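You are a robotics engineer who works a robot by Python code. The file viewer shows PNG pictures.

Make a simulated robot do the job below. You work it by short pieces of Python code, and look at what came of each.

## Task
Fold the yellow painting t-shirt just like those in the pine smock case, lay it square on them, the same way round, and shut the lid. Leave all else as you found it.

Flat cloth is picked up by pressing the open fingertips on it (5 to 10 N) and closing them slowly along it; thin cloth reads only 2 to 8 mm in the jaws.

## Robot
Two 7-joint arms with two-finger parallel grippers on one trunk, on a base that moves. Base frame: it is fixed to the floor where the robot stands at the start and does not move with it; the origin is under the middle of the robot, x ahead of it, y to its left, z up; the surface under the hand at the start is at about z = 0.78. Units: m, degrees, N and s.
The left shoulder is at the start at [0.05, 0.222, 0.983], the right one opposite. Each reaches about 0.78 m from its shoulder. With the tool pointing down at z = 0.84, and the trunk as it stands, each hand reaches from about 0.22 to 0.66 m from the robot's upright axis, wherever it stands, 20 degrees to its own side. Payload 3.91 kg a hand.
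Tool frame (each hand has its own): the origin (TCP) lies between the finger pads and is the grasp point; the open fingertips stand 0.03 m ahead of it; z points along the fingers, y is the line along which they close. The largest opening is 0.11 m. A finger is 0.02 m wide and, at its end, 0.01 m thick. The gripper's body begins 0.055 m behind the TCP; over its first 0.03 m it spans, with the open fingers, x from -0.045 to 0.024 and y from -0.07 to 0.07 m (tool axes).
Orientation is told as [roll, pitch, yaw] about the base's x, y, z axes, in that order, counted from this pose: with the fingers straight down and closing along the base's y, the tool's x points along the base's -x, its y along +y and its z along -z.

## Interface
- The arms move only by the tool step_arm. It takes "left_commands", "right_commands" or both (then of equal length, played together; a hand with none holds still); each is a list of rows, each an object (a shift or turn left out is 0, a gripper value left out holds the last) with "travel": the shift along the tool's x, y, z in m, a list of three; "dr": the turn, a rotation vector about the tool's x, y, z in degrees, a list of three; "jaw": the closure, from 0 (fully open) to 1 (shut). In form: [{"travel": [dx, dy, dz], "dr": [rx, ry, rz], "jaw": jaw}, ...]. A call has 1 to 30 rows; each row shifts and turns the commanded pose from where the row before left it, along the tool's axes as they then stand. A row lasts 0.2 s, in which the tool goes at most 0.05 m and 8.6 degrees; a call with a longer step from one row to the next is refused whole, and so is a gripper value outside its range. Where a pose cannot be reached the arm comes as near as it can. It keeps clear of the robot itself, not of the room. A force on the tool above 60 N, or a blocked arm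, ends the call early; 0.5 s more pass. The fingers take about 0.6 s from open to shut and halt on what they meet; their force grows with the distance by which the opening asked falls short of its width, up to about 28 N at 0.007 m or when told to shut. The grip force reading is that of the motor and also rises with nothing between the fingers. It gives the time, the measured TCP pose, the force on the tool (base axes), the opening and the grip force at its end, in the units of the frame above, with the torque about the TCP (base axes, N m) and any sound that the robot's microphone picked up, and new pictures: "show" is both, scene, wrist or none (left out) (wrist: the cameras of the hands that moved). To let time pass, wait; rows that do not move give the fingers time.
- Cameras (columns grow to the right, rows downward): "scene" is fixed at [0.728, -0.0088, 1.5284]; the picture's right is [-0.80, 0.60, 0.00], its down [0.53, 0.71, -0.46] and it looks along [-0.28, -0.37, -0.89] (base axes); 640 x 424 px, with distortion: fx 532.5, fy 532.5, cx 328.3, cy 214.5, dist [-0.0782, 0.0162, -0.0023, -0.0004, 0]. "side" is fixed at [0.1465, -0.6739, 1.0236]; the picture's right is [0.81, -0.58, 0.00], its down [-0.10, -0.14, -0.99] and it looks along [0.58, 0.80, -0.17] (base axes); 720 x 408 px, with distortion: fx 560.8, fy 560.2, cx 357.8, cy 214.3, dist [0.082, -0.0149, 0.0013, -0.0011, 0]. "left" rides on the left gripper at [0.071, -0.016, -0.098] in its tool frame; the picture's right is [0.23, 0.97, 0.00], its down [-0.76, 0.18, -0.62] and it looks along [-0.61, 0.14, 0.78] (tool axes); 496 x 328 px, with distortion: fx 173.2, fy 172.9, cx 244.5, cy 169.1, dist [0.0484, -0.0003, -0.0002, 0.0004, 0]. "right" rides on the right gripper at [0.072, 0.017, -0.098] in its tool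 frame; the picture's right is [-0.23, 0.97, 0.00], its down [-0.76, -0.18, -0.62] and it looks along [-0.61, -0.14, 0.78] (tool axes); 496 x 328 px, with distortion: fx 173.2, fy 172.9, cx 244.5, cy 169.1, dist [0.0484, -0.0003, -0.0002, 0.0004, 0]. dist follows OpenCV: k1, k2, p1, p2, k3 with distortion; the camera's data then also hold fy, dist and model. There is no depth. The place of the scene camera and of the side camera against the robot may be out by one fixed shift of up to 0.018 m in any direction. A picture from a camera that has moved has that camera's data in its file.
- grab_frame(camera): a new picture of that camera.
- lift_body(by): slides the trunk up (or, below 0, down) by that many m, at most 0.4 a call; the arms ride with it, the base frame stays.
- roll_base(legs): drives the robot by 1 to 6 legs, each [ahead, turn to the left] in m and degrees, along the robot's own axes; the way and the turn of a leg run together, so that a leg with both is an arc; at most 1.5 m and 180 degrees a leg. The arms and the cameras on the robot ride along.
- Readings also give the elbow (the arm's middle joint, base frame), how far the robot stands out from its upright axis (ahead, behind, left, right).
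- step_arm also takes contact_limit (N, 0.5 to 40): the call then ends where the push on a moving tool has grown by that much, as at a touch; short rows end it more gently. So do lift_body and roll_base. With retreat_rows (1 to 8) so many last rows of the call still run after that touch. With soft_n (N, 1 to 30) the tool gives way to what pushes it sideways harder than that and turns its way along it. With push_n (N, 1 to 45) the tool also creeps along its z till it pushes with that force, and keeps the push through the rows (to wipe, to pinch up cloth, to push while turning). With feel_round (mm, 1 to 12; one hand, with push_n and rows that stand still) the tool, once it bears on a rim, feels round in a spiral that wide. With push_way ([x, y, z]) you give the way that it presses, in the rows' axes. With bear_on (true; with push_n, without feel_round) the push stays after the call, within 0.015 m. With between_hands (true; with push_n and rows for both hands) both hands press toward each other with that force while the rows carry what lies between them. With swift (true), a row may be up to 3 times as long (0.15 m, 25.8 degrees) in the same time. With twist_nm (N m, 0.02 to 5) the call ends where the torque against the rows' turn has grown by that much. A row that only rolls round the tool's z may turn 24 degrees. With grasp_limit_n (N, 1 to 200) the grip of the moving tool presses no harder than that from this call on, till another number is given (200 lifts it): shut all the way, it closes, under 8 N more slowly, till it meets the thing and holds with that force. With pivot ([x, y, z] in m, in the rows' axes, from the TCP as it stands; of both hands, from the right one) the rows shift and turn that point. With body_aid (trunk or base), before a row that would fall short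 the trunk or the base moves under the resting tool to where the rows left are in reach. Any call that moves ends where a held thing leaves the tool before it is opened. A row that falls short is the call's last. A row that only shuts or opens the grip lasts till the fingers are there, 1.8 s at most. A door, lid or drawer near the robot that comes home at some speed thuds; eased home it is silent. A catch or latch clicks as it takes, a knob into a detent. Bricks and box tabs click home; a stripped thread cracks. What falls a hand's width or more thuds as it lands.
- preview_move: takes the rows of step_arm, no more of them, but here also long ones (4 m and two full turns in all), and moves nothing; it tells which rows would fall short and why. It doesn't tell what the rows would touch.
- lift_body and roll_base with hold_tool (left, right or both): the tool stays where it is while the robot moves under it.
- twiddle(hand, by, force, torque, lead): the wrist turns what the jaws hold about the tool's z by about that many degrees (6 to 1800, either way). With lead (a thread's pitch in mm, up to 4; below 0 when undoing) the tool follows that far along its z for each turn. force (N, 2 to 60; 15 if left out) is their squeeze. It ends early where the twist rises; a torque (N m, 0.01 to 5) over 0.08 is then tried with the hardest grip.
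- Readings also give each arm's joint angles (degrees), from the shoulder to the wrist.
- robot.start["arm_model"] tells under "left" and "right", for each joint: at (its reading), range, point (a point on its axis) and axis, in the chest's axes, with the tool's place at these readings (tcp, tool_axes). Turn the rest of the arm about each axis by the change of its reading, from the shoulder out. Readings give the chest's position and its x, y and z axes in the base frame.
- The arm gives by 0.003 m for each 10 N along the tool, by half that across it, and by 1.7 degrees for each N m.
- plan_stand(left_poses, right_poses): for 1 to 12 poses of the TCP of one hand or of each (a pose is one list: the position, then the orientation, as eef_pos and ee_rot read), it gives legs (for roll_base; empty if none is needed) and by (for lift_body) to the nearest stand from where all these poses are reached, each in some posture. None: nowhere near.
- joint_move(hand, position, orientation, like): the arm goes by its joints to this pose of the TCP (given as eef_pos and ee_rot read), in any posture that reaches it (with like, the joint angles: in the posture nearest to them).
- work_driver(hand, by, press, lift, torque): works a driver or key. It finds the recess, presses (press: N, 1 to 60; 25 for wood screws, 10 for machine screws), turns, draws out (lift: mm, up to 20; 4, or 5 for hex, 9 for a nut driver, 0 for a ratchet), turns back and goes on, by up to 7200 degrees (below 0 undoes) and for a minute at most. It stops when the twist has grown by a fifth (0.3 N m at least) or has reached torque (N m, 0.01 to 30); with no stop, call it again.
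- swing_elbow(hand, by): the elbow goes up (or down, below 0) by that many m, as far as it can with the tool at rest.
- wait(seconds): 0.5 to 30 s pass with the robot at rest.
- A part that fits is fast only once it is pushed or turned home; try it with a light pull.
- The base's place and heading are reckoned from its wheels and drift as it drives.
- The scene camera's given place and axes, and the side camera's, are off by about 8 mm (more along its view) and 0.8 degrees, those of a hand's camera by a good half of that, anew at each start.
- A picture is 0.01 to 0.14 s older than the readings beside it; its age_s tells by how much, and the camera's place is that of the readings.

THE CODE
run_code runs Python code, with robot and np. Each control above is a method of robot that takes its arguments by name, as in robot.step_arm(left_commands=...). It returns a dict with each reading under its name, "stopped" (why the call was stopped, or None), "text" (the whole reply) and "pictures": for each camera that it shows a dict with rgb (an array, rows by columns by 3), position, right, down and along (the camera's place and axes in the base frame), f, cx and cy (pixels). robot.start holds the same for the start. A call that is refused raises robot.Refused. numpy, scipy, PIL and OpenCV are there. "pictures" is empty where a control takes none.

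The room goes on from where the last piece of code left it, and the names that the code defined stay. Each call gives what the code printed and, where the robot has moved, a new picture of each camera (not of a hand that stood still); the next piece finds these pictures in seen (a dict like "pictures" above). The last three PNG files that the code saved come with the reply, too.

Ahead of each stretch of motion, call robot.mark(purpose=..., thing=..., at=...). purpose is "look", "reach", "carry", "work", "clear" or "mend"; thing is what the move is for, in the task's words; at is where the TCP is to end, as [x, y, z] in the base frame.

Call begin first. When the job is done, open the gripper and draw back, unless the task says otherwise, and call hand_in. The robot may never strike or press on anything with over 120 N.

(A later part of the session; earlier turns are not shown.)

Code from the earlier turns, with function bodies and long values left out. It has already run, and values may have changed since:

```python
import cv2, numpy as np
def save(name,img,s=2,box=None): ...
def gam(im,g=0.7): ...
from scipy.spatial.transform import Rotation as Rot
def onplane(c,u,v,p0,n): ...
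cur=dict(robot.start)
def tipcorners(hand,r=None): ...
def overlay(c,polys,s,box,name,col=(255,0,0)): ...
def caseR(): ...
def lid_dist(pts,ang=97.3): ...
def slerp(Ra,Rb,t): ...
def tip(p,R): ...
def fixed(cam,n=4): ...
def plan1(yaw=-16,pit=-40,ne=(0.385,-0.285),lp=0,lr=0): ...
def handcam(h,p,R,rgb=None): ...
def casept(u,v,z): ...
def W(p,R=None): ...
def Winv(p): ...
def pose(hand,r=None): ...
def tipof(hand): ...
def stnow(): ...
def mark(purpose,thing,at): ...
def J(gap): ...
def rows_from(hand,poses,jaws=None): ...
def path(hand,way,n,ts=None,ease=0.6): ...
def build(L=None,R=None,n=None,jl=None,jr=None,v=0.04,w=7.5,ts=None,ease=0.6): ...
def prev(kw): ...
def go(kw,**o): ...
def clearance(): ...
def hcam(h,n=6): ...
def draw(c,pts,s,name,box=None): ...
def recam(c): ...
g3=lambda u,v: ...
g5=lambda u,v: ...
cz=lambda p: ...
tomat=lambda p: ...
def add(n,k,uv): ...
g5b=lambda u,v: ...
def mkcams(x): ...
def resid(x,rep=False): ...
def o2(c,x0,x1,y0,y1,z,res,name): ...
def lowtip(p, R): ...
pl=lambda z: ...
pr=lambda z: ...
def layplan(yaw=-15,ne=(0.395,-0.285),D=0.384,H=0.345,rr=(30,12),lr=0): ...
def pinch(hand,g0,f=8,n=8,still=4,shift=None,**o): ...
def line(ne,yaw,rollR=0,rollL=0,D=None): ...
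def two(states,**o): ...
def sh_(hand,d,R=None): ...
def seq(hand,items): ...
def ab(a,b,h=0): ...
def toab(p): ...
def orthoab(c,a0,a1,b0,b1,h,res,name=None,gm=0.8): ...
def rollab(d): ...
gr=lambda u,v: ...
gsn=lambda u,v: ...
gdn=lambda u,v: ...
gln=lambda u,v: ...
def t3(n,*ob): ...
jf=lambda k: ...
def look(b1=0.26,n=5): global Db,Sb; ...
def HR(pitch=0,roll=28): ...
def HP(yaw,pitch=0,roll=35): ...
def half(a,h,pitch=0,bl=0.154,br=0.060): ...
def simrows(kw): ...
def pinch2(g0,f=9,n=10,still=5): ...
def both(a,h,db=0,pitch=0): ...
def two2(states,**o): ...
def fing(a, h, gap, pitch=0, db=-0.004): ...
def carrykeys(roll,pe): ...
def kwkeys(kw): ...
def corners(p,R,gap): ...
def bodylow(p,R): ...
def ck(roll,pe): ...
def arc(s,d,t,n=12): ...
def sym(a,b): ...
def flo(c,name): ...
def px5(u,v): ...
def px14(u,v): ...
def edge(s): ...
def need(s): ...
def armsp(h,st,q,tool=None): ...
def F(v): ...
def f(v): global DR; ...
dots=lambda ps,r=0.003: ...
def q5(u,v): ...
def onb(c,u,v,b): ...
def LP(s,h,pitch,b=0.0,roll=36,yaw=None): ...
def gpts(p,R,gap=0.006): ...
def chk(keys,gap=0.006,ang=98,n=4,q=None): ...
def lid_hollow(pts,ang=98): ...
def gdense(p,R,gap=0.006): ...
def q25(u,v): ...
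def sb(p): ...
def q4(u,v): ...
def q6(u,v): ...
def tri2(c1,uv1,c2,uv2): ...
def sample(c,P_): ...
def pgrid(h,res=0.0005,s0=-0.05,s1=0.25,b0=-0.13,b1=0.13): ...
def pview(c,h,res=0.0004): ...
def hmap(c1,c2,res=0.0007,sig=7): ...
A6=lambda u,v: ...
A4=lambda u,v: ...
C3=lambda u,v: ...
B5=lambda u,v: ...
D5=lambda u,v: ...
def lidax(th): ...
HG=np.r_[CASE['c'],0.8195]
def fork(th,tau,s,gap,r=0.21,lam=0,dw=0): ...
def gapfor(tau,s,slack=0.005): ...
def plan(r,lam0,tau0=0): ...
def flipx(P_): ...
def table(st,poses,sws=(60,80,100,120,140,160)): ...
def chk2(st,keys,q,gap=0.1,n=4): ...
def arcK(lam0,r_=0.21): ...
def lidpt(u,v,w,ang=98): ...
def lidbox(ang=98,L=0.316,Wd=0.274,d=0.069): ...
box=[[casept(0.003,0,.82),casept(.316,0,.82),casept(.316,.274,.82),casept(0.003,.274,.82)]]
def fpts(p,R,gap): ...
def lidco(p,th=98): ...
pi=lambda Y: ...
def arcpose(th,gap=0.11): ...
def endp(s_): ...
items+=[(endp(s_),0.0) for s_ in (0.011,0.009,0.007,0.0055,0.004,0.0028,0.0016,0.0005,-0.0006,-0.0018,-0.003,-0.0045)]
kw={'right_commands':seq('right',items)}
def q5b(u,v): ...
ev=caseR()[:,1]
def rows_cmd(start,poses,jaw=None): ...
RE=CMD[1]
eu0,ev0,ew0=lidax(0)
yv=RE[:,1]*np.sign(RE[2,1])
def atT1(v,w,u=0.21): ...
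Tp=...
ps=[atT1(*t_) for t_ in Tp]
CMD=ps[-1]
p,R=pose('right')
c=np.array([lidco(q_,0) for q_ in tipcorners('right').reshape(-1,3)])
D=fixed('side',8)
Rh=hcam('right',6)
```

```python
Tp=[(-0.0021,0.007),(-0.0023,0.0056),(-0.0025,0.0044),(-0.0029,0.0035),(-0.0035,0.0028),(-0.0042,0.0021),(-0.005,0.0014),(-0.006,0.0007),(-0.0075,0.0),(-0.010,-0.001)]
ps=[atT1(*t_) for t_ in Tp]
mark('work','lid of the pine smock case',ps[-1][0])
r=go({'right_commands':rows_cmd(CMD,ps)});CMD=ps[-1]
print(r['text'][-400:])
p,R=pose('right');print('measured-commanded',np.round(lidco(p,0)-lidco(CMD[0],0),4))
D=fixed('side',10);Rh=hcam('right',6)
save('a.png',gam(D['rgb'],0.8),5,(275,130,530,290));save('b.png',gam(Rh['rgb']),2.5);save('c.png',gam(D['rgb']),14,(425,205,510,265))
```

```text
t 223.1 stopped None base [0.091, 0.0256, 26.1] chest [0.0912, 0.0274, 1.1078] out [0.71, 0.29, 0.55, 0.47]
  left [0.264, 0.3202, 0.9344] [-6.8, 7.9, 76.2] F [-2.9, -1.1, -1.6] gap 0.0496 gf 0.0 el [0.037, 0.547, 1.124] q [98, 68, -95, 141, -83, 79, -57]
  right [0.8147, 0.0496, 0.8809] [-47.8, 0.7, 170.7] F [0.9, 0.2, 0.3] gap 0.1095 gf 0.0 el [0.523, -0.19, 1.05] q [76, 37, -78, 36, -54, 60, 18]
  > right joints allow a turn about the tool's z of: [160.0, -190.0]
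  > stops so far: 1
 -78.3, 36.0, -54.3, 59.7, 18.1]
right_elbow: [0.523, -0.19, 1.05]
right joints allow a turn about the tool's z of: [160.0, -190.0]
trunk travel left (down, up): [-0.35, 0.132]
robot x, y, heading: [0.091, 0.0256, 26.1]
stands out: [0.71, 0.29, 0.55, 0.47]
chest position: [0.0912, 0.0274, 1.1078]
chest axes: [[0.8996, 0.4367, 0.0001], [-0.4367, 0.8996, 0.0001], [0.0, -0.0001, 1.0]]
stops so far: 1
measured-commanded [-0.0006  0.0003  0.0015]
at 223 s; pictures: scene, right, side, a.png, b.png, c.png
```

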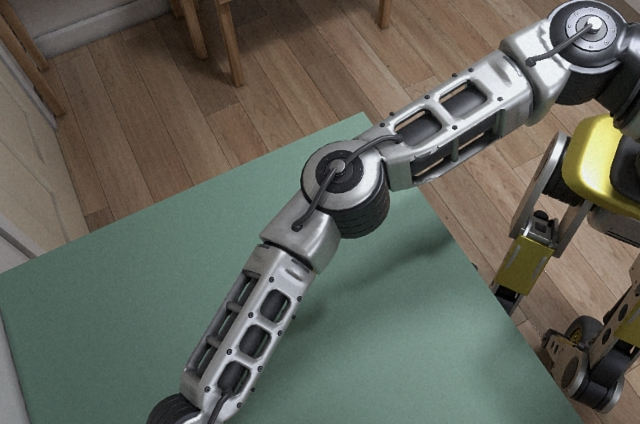

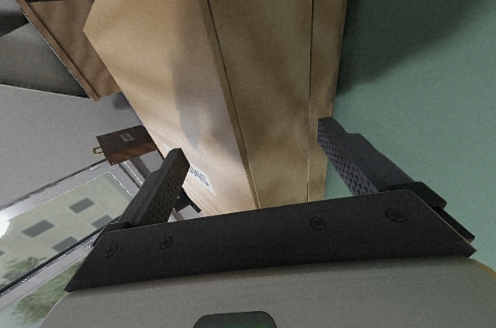

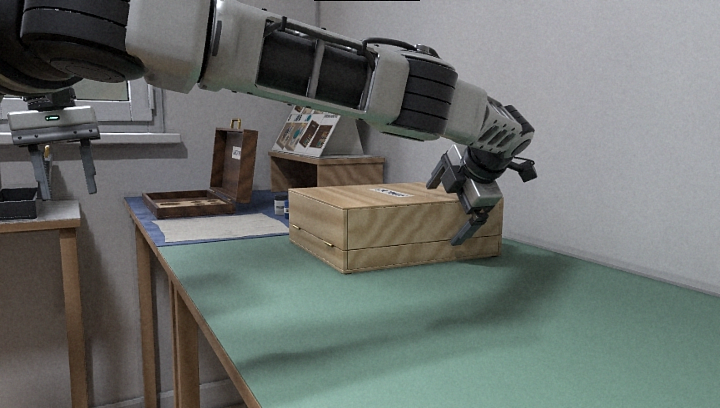

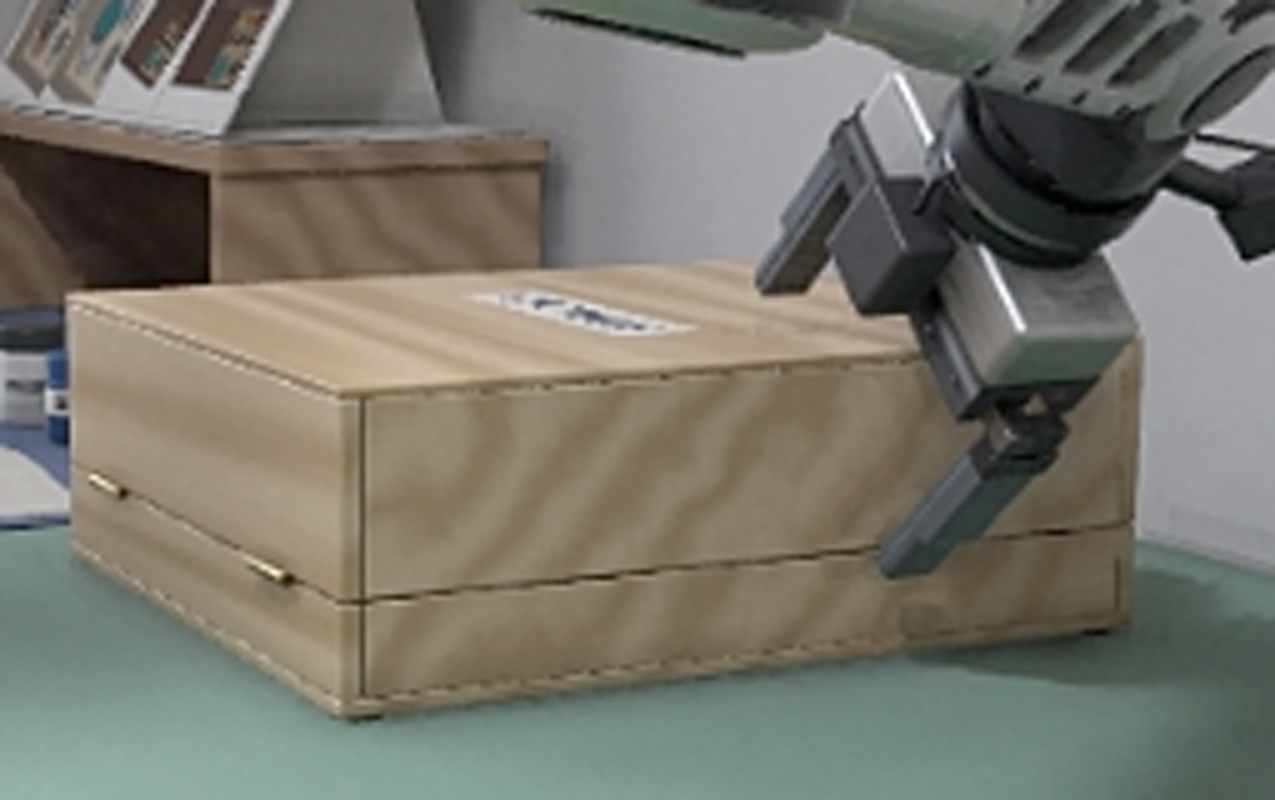

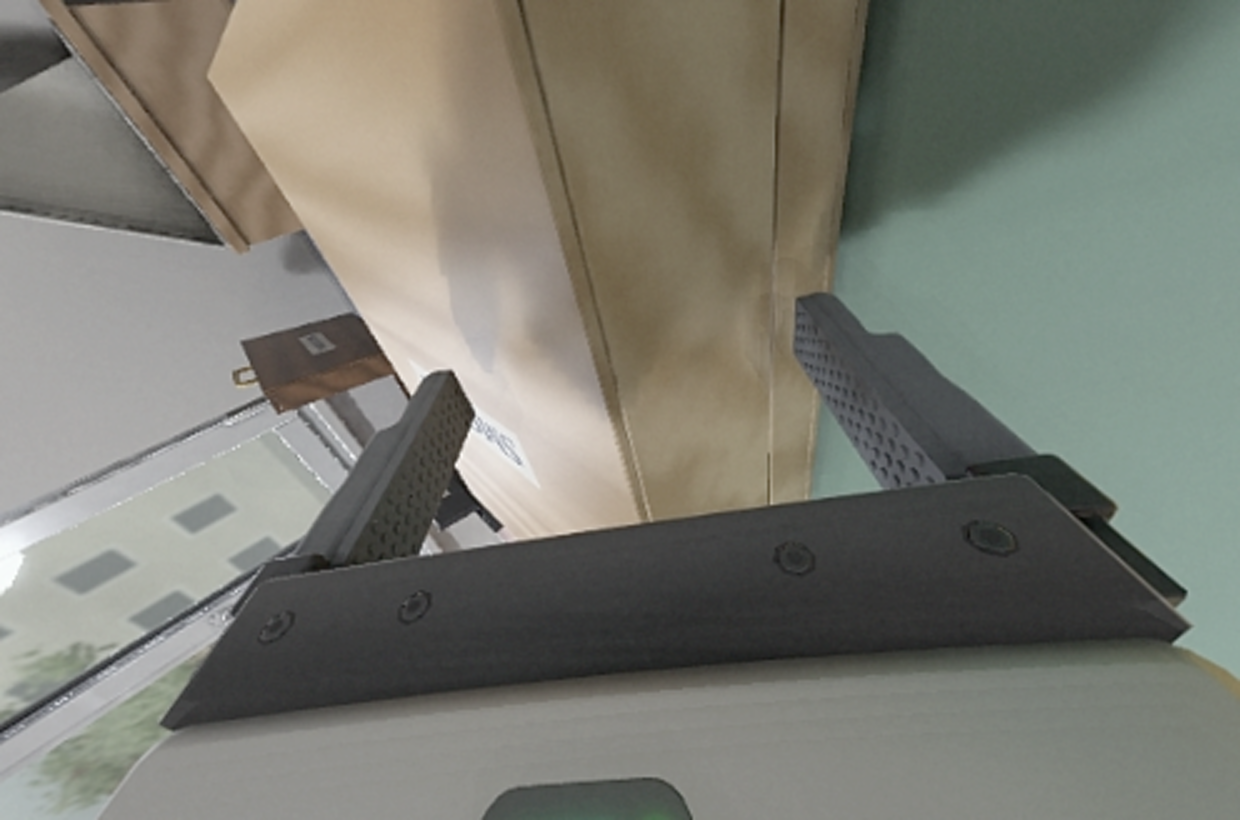

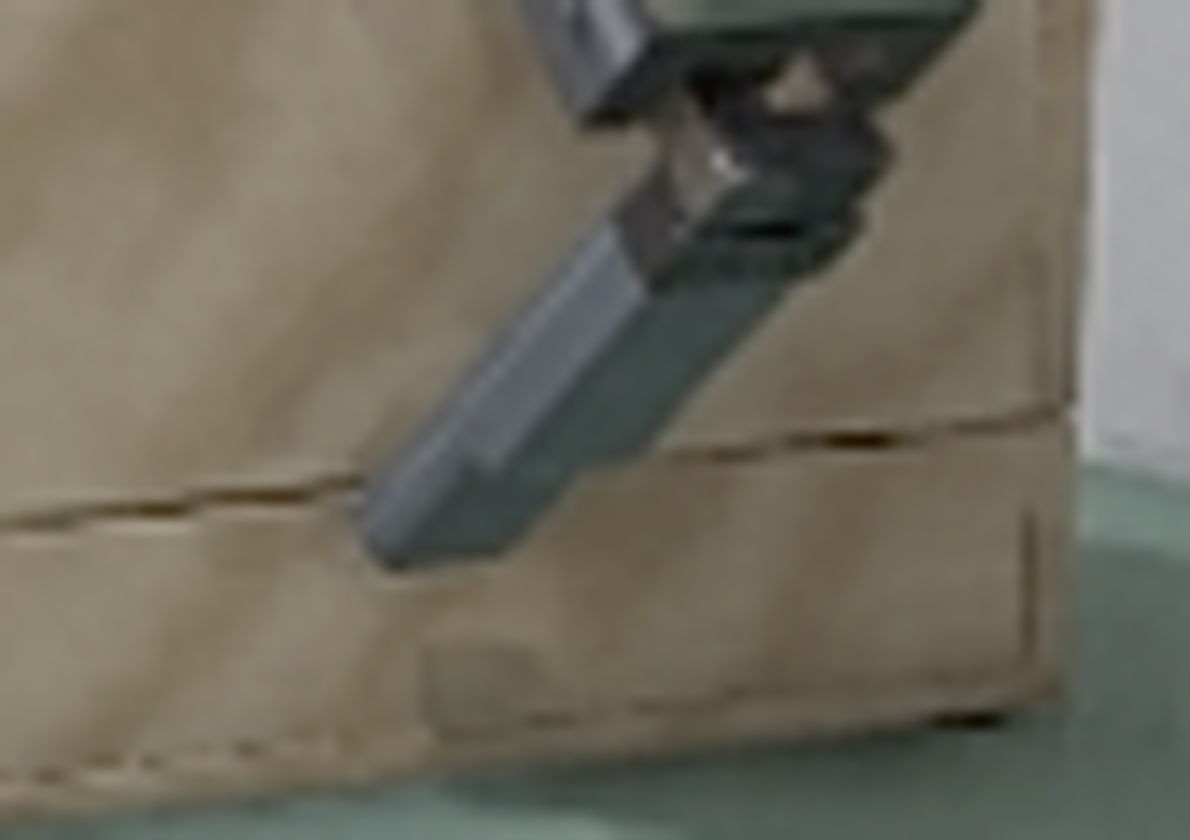

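```python
p,R=pose('right');RF=slerp(R,HP(-20,0,35),0.55)
way=[(p-0.05*R[:,2]-0.01*ev0,R),tip(np.array([0.76,-0.07,0.95]),slerp(R,RF,0.45)),tip(np.array([0.60,-0.16,0.97]),RF)]
q=chk2(stnow(),[('now',(p,R),0)]+[('w',w_,0) for w_ in way],cur['right_joint angles'])
kw=build(R=way,n=14);t_=prev(kw)
print([round(float(lid_dist(fpts(*K['right'],0.11),0).min()),3) for k,K in kwkeys(kw)])
assert 'every row is in reach' in t_
mark('clear','lid of the pine smock case',way[-1][0])
r=go(kw)
D=fixed('side',10);Rh=hcam('right',6);S=fixed('scene',3)
save('a.png',gam(D['rgb'],0.8),2);save('b.png',gam(Rh['rgb']),2.5);save('c.png',gam(D['rgb'],0.8),5,(275,150,530,290))
```

```text
now   body-lid 0.048 arm-lid 0.083 err 0.000 mar  35 [ 76  37 -78  37 -54  59  18] el [ 0.54 -0.21  1.05] wr [ 0.81 -0.11  1.01] sw 96
w     body-lid 0.062 arm-lid 0.097 err 0.000 mar  38 [ 77  47 -78  47 -55  62  22] el [ 0.53 -0.26  1.06] wr [ 0.8  -0.16  1.04] sw 96
w     body-lid 0.130 arm-lid 0.166 err 0.000 mar  50 [ 81  70 -78  77 -59  65  15] el [ 0.48 -0.36  1.09] wr [ 0.73 -0.22  1.11] sw 95
w     body-lid 0.227 arm-lid 0.267 err 0.000 mar  28 [ 81 105 -76 116 -58  65  -4] el [ 0.33 -0.45  1.12] wr [ 0.57 -0.3   1.14] sw 91
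14 rows: every row is in reach
[0.021, 0.035, 0.048, 0.062, 0.082, 0.104, 0.123, 0.141, 0.158, 0.174, 0.188, 0.2, 0.21, 0.219]
t 226.4 stopped None base [0.091, 0.0256, 26.1] chest [0.0914, 0.0275, 1.1082] out [0.4, 0.29, 0.55, 0.57]
  left [0.264, 0.3202, 0.9344] [-6.8, 7.9, 76.2] F [-2.4, -1.3, -1.5] gap 0.0496 gf 0.0 el [0.037, 0.547, 1.124] q [98, 68, -95, 141, -83, 79, -57]
  right [0.5753, -0.1609, 0.9928] [-29.7, 27.5, -151.6] F [1.4, 0.2, -1.7] gap 0.1095 gf 0.0 el [0.312, -0.438, 1.119] q [83, 104, -78, 116, -58, 65, -4]
  > right joints allow a turn about the tool's z of: [180.0, -170.0]
  > stops so far: 1
at 226 s; pictures: scene, right, side, a.png, b.png, c.png
```

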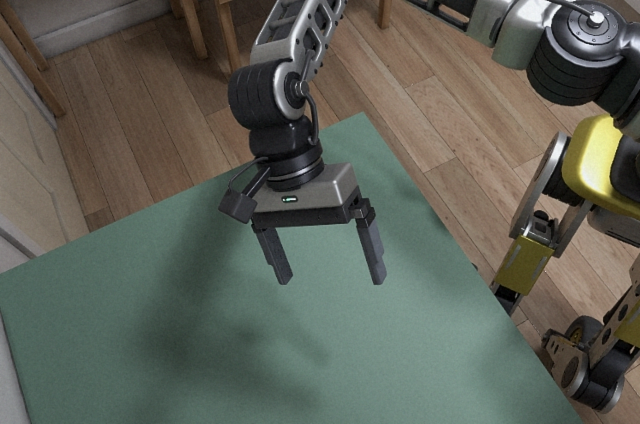

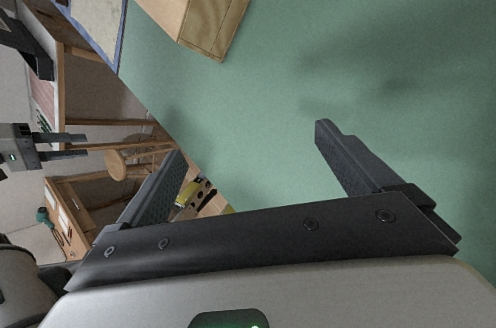

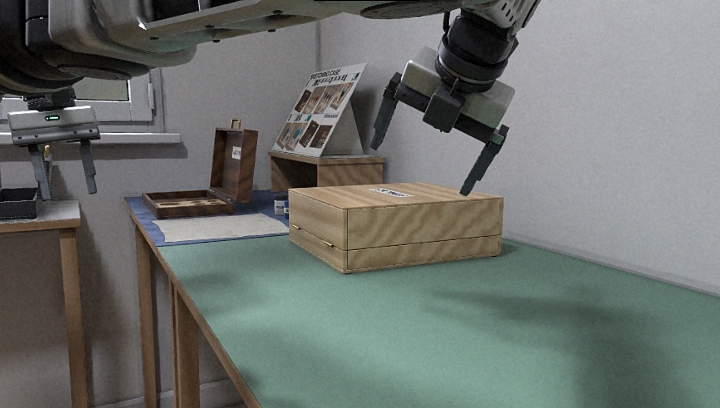

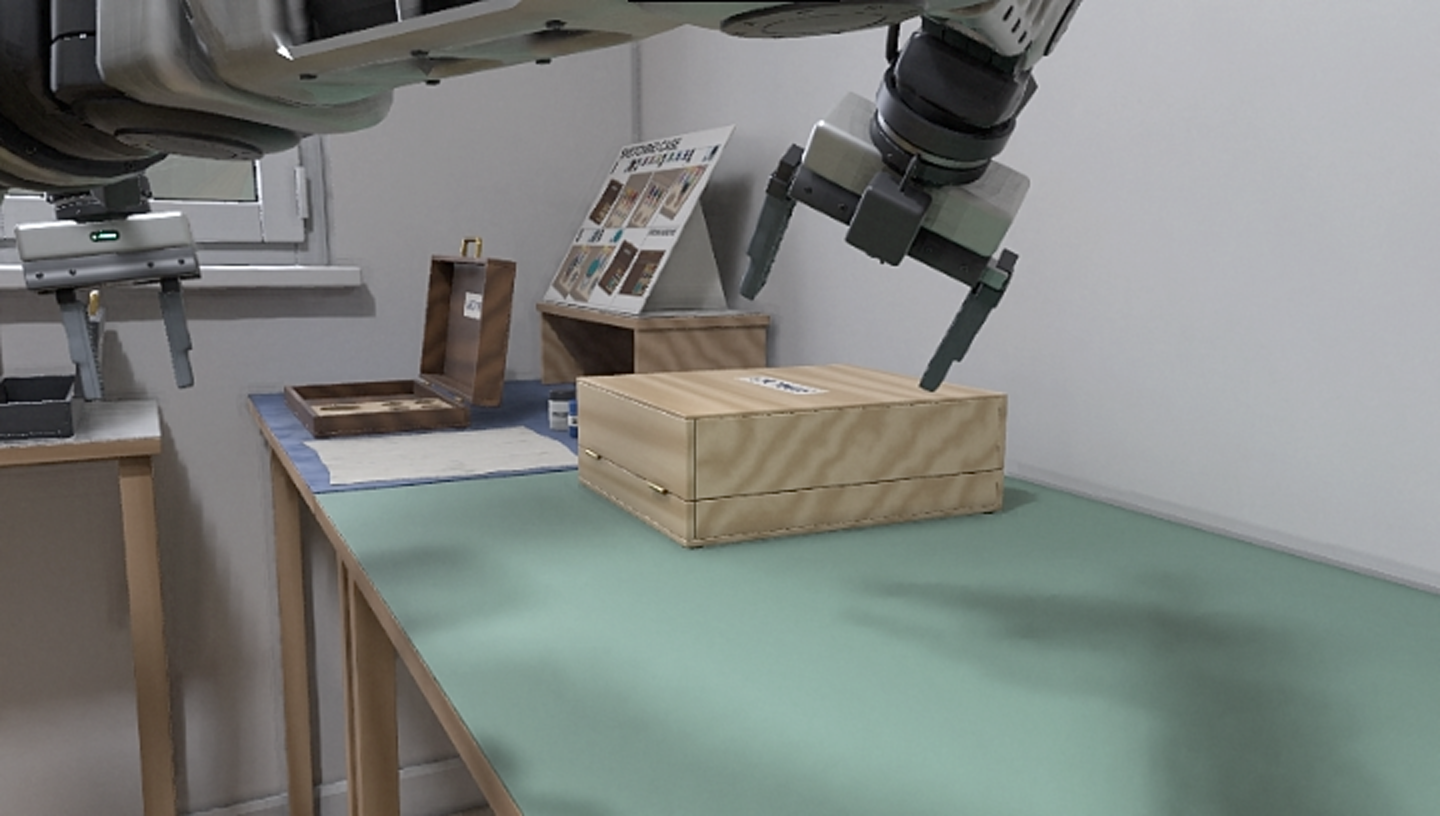

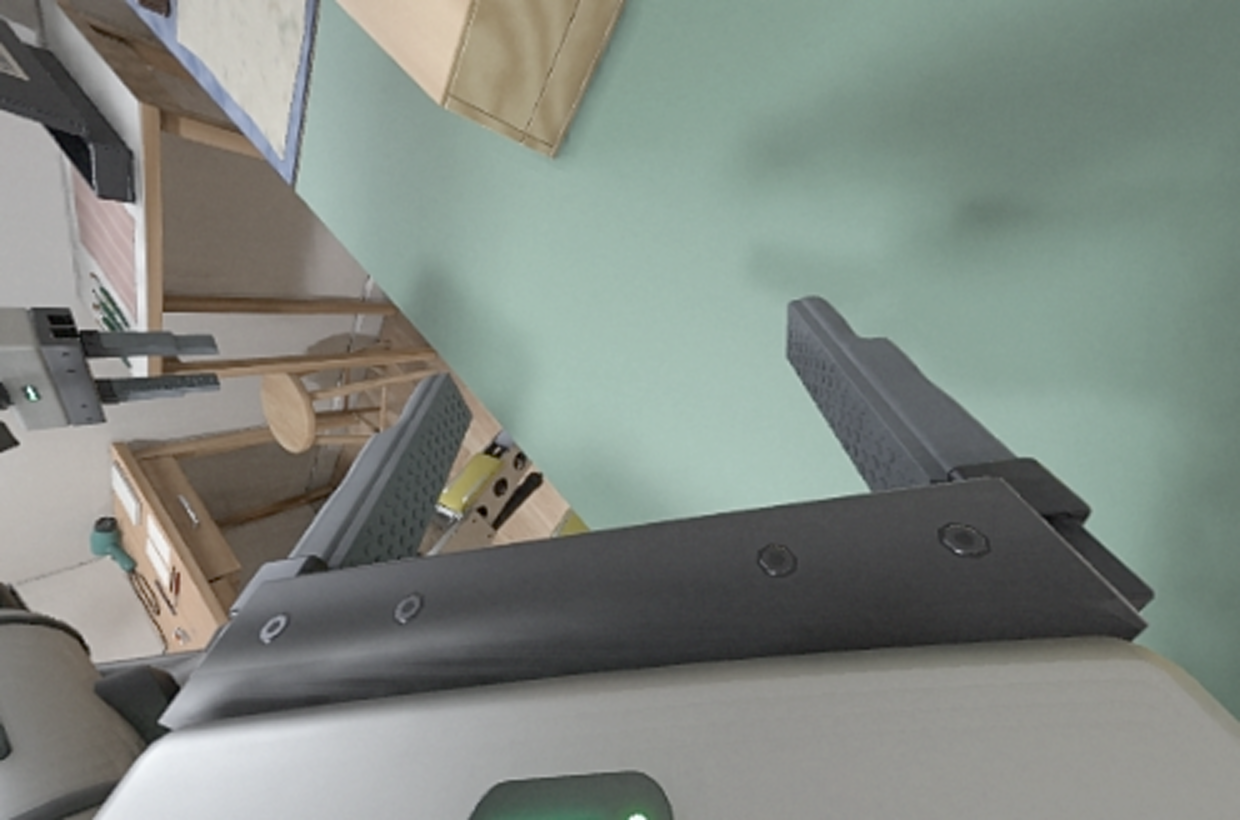

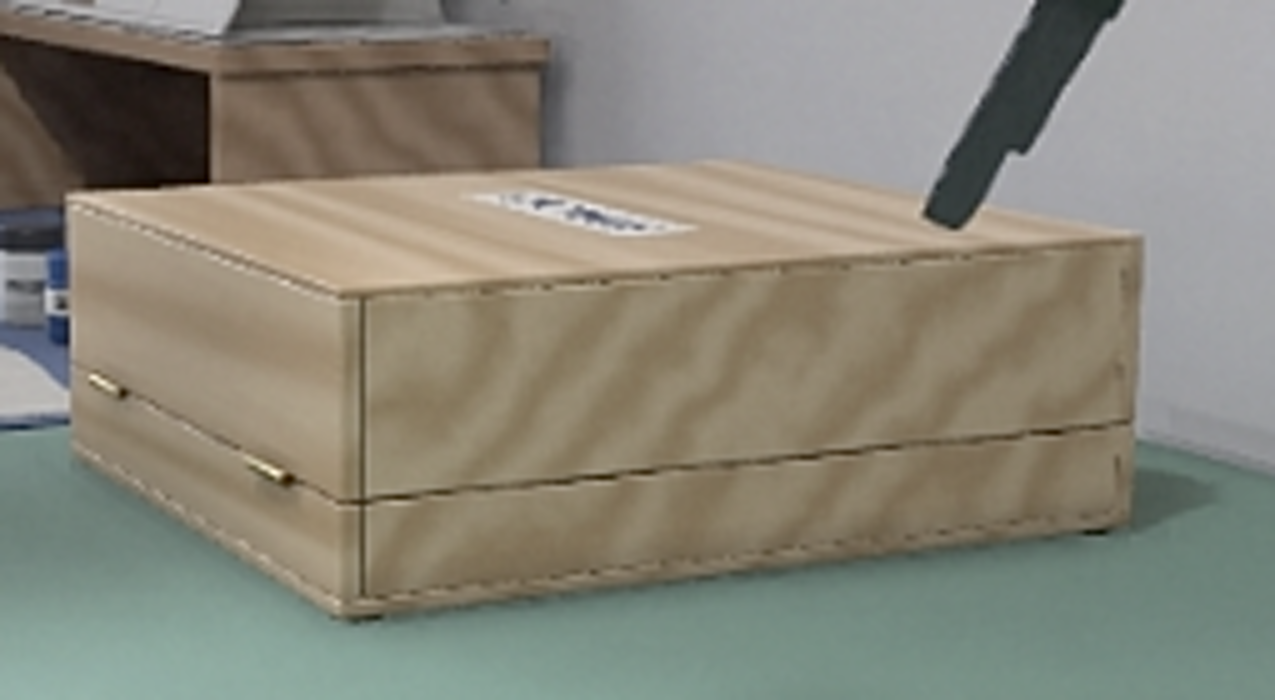

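Request:
hand_in()

```text
Handed in.
```

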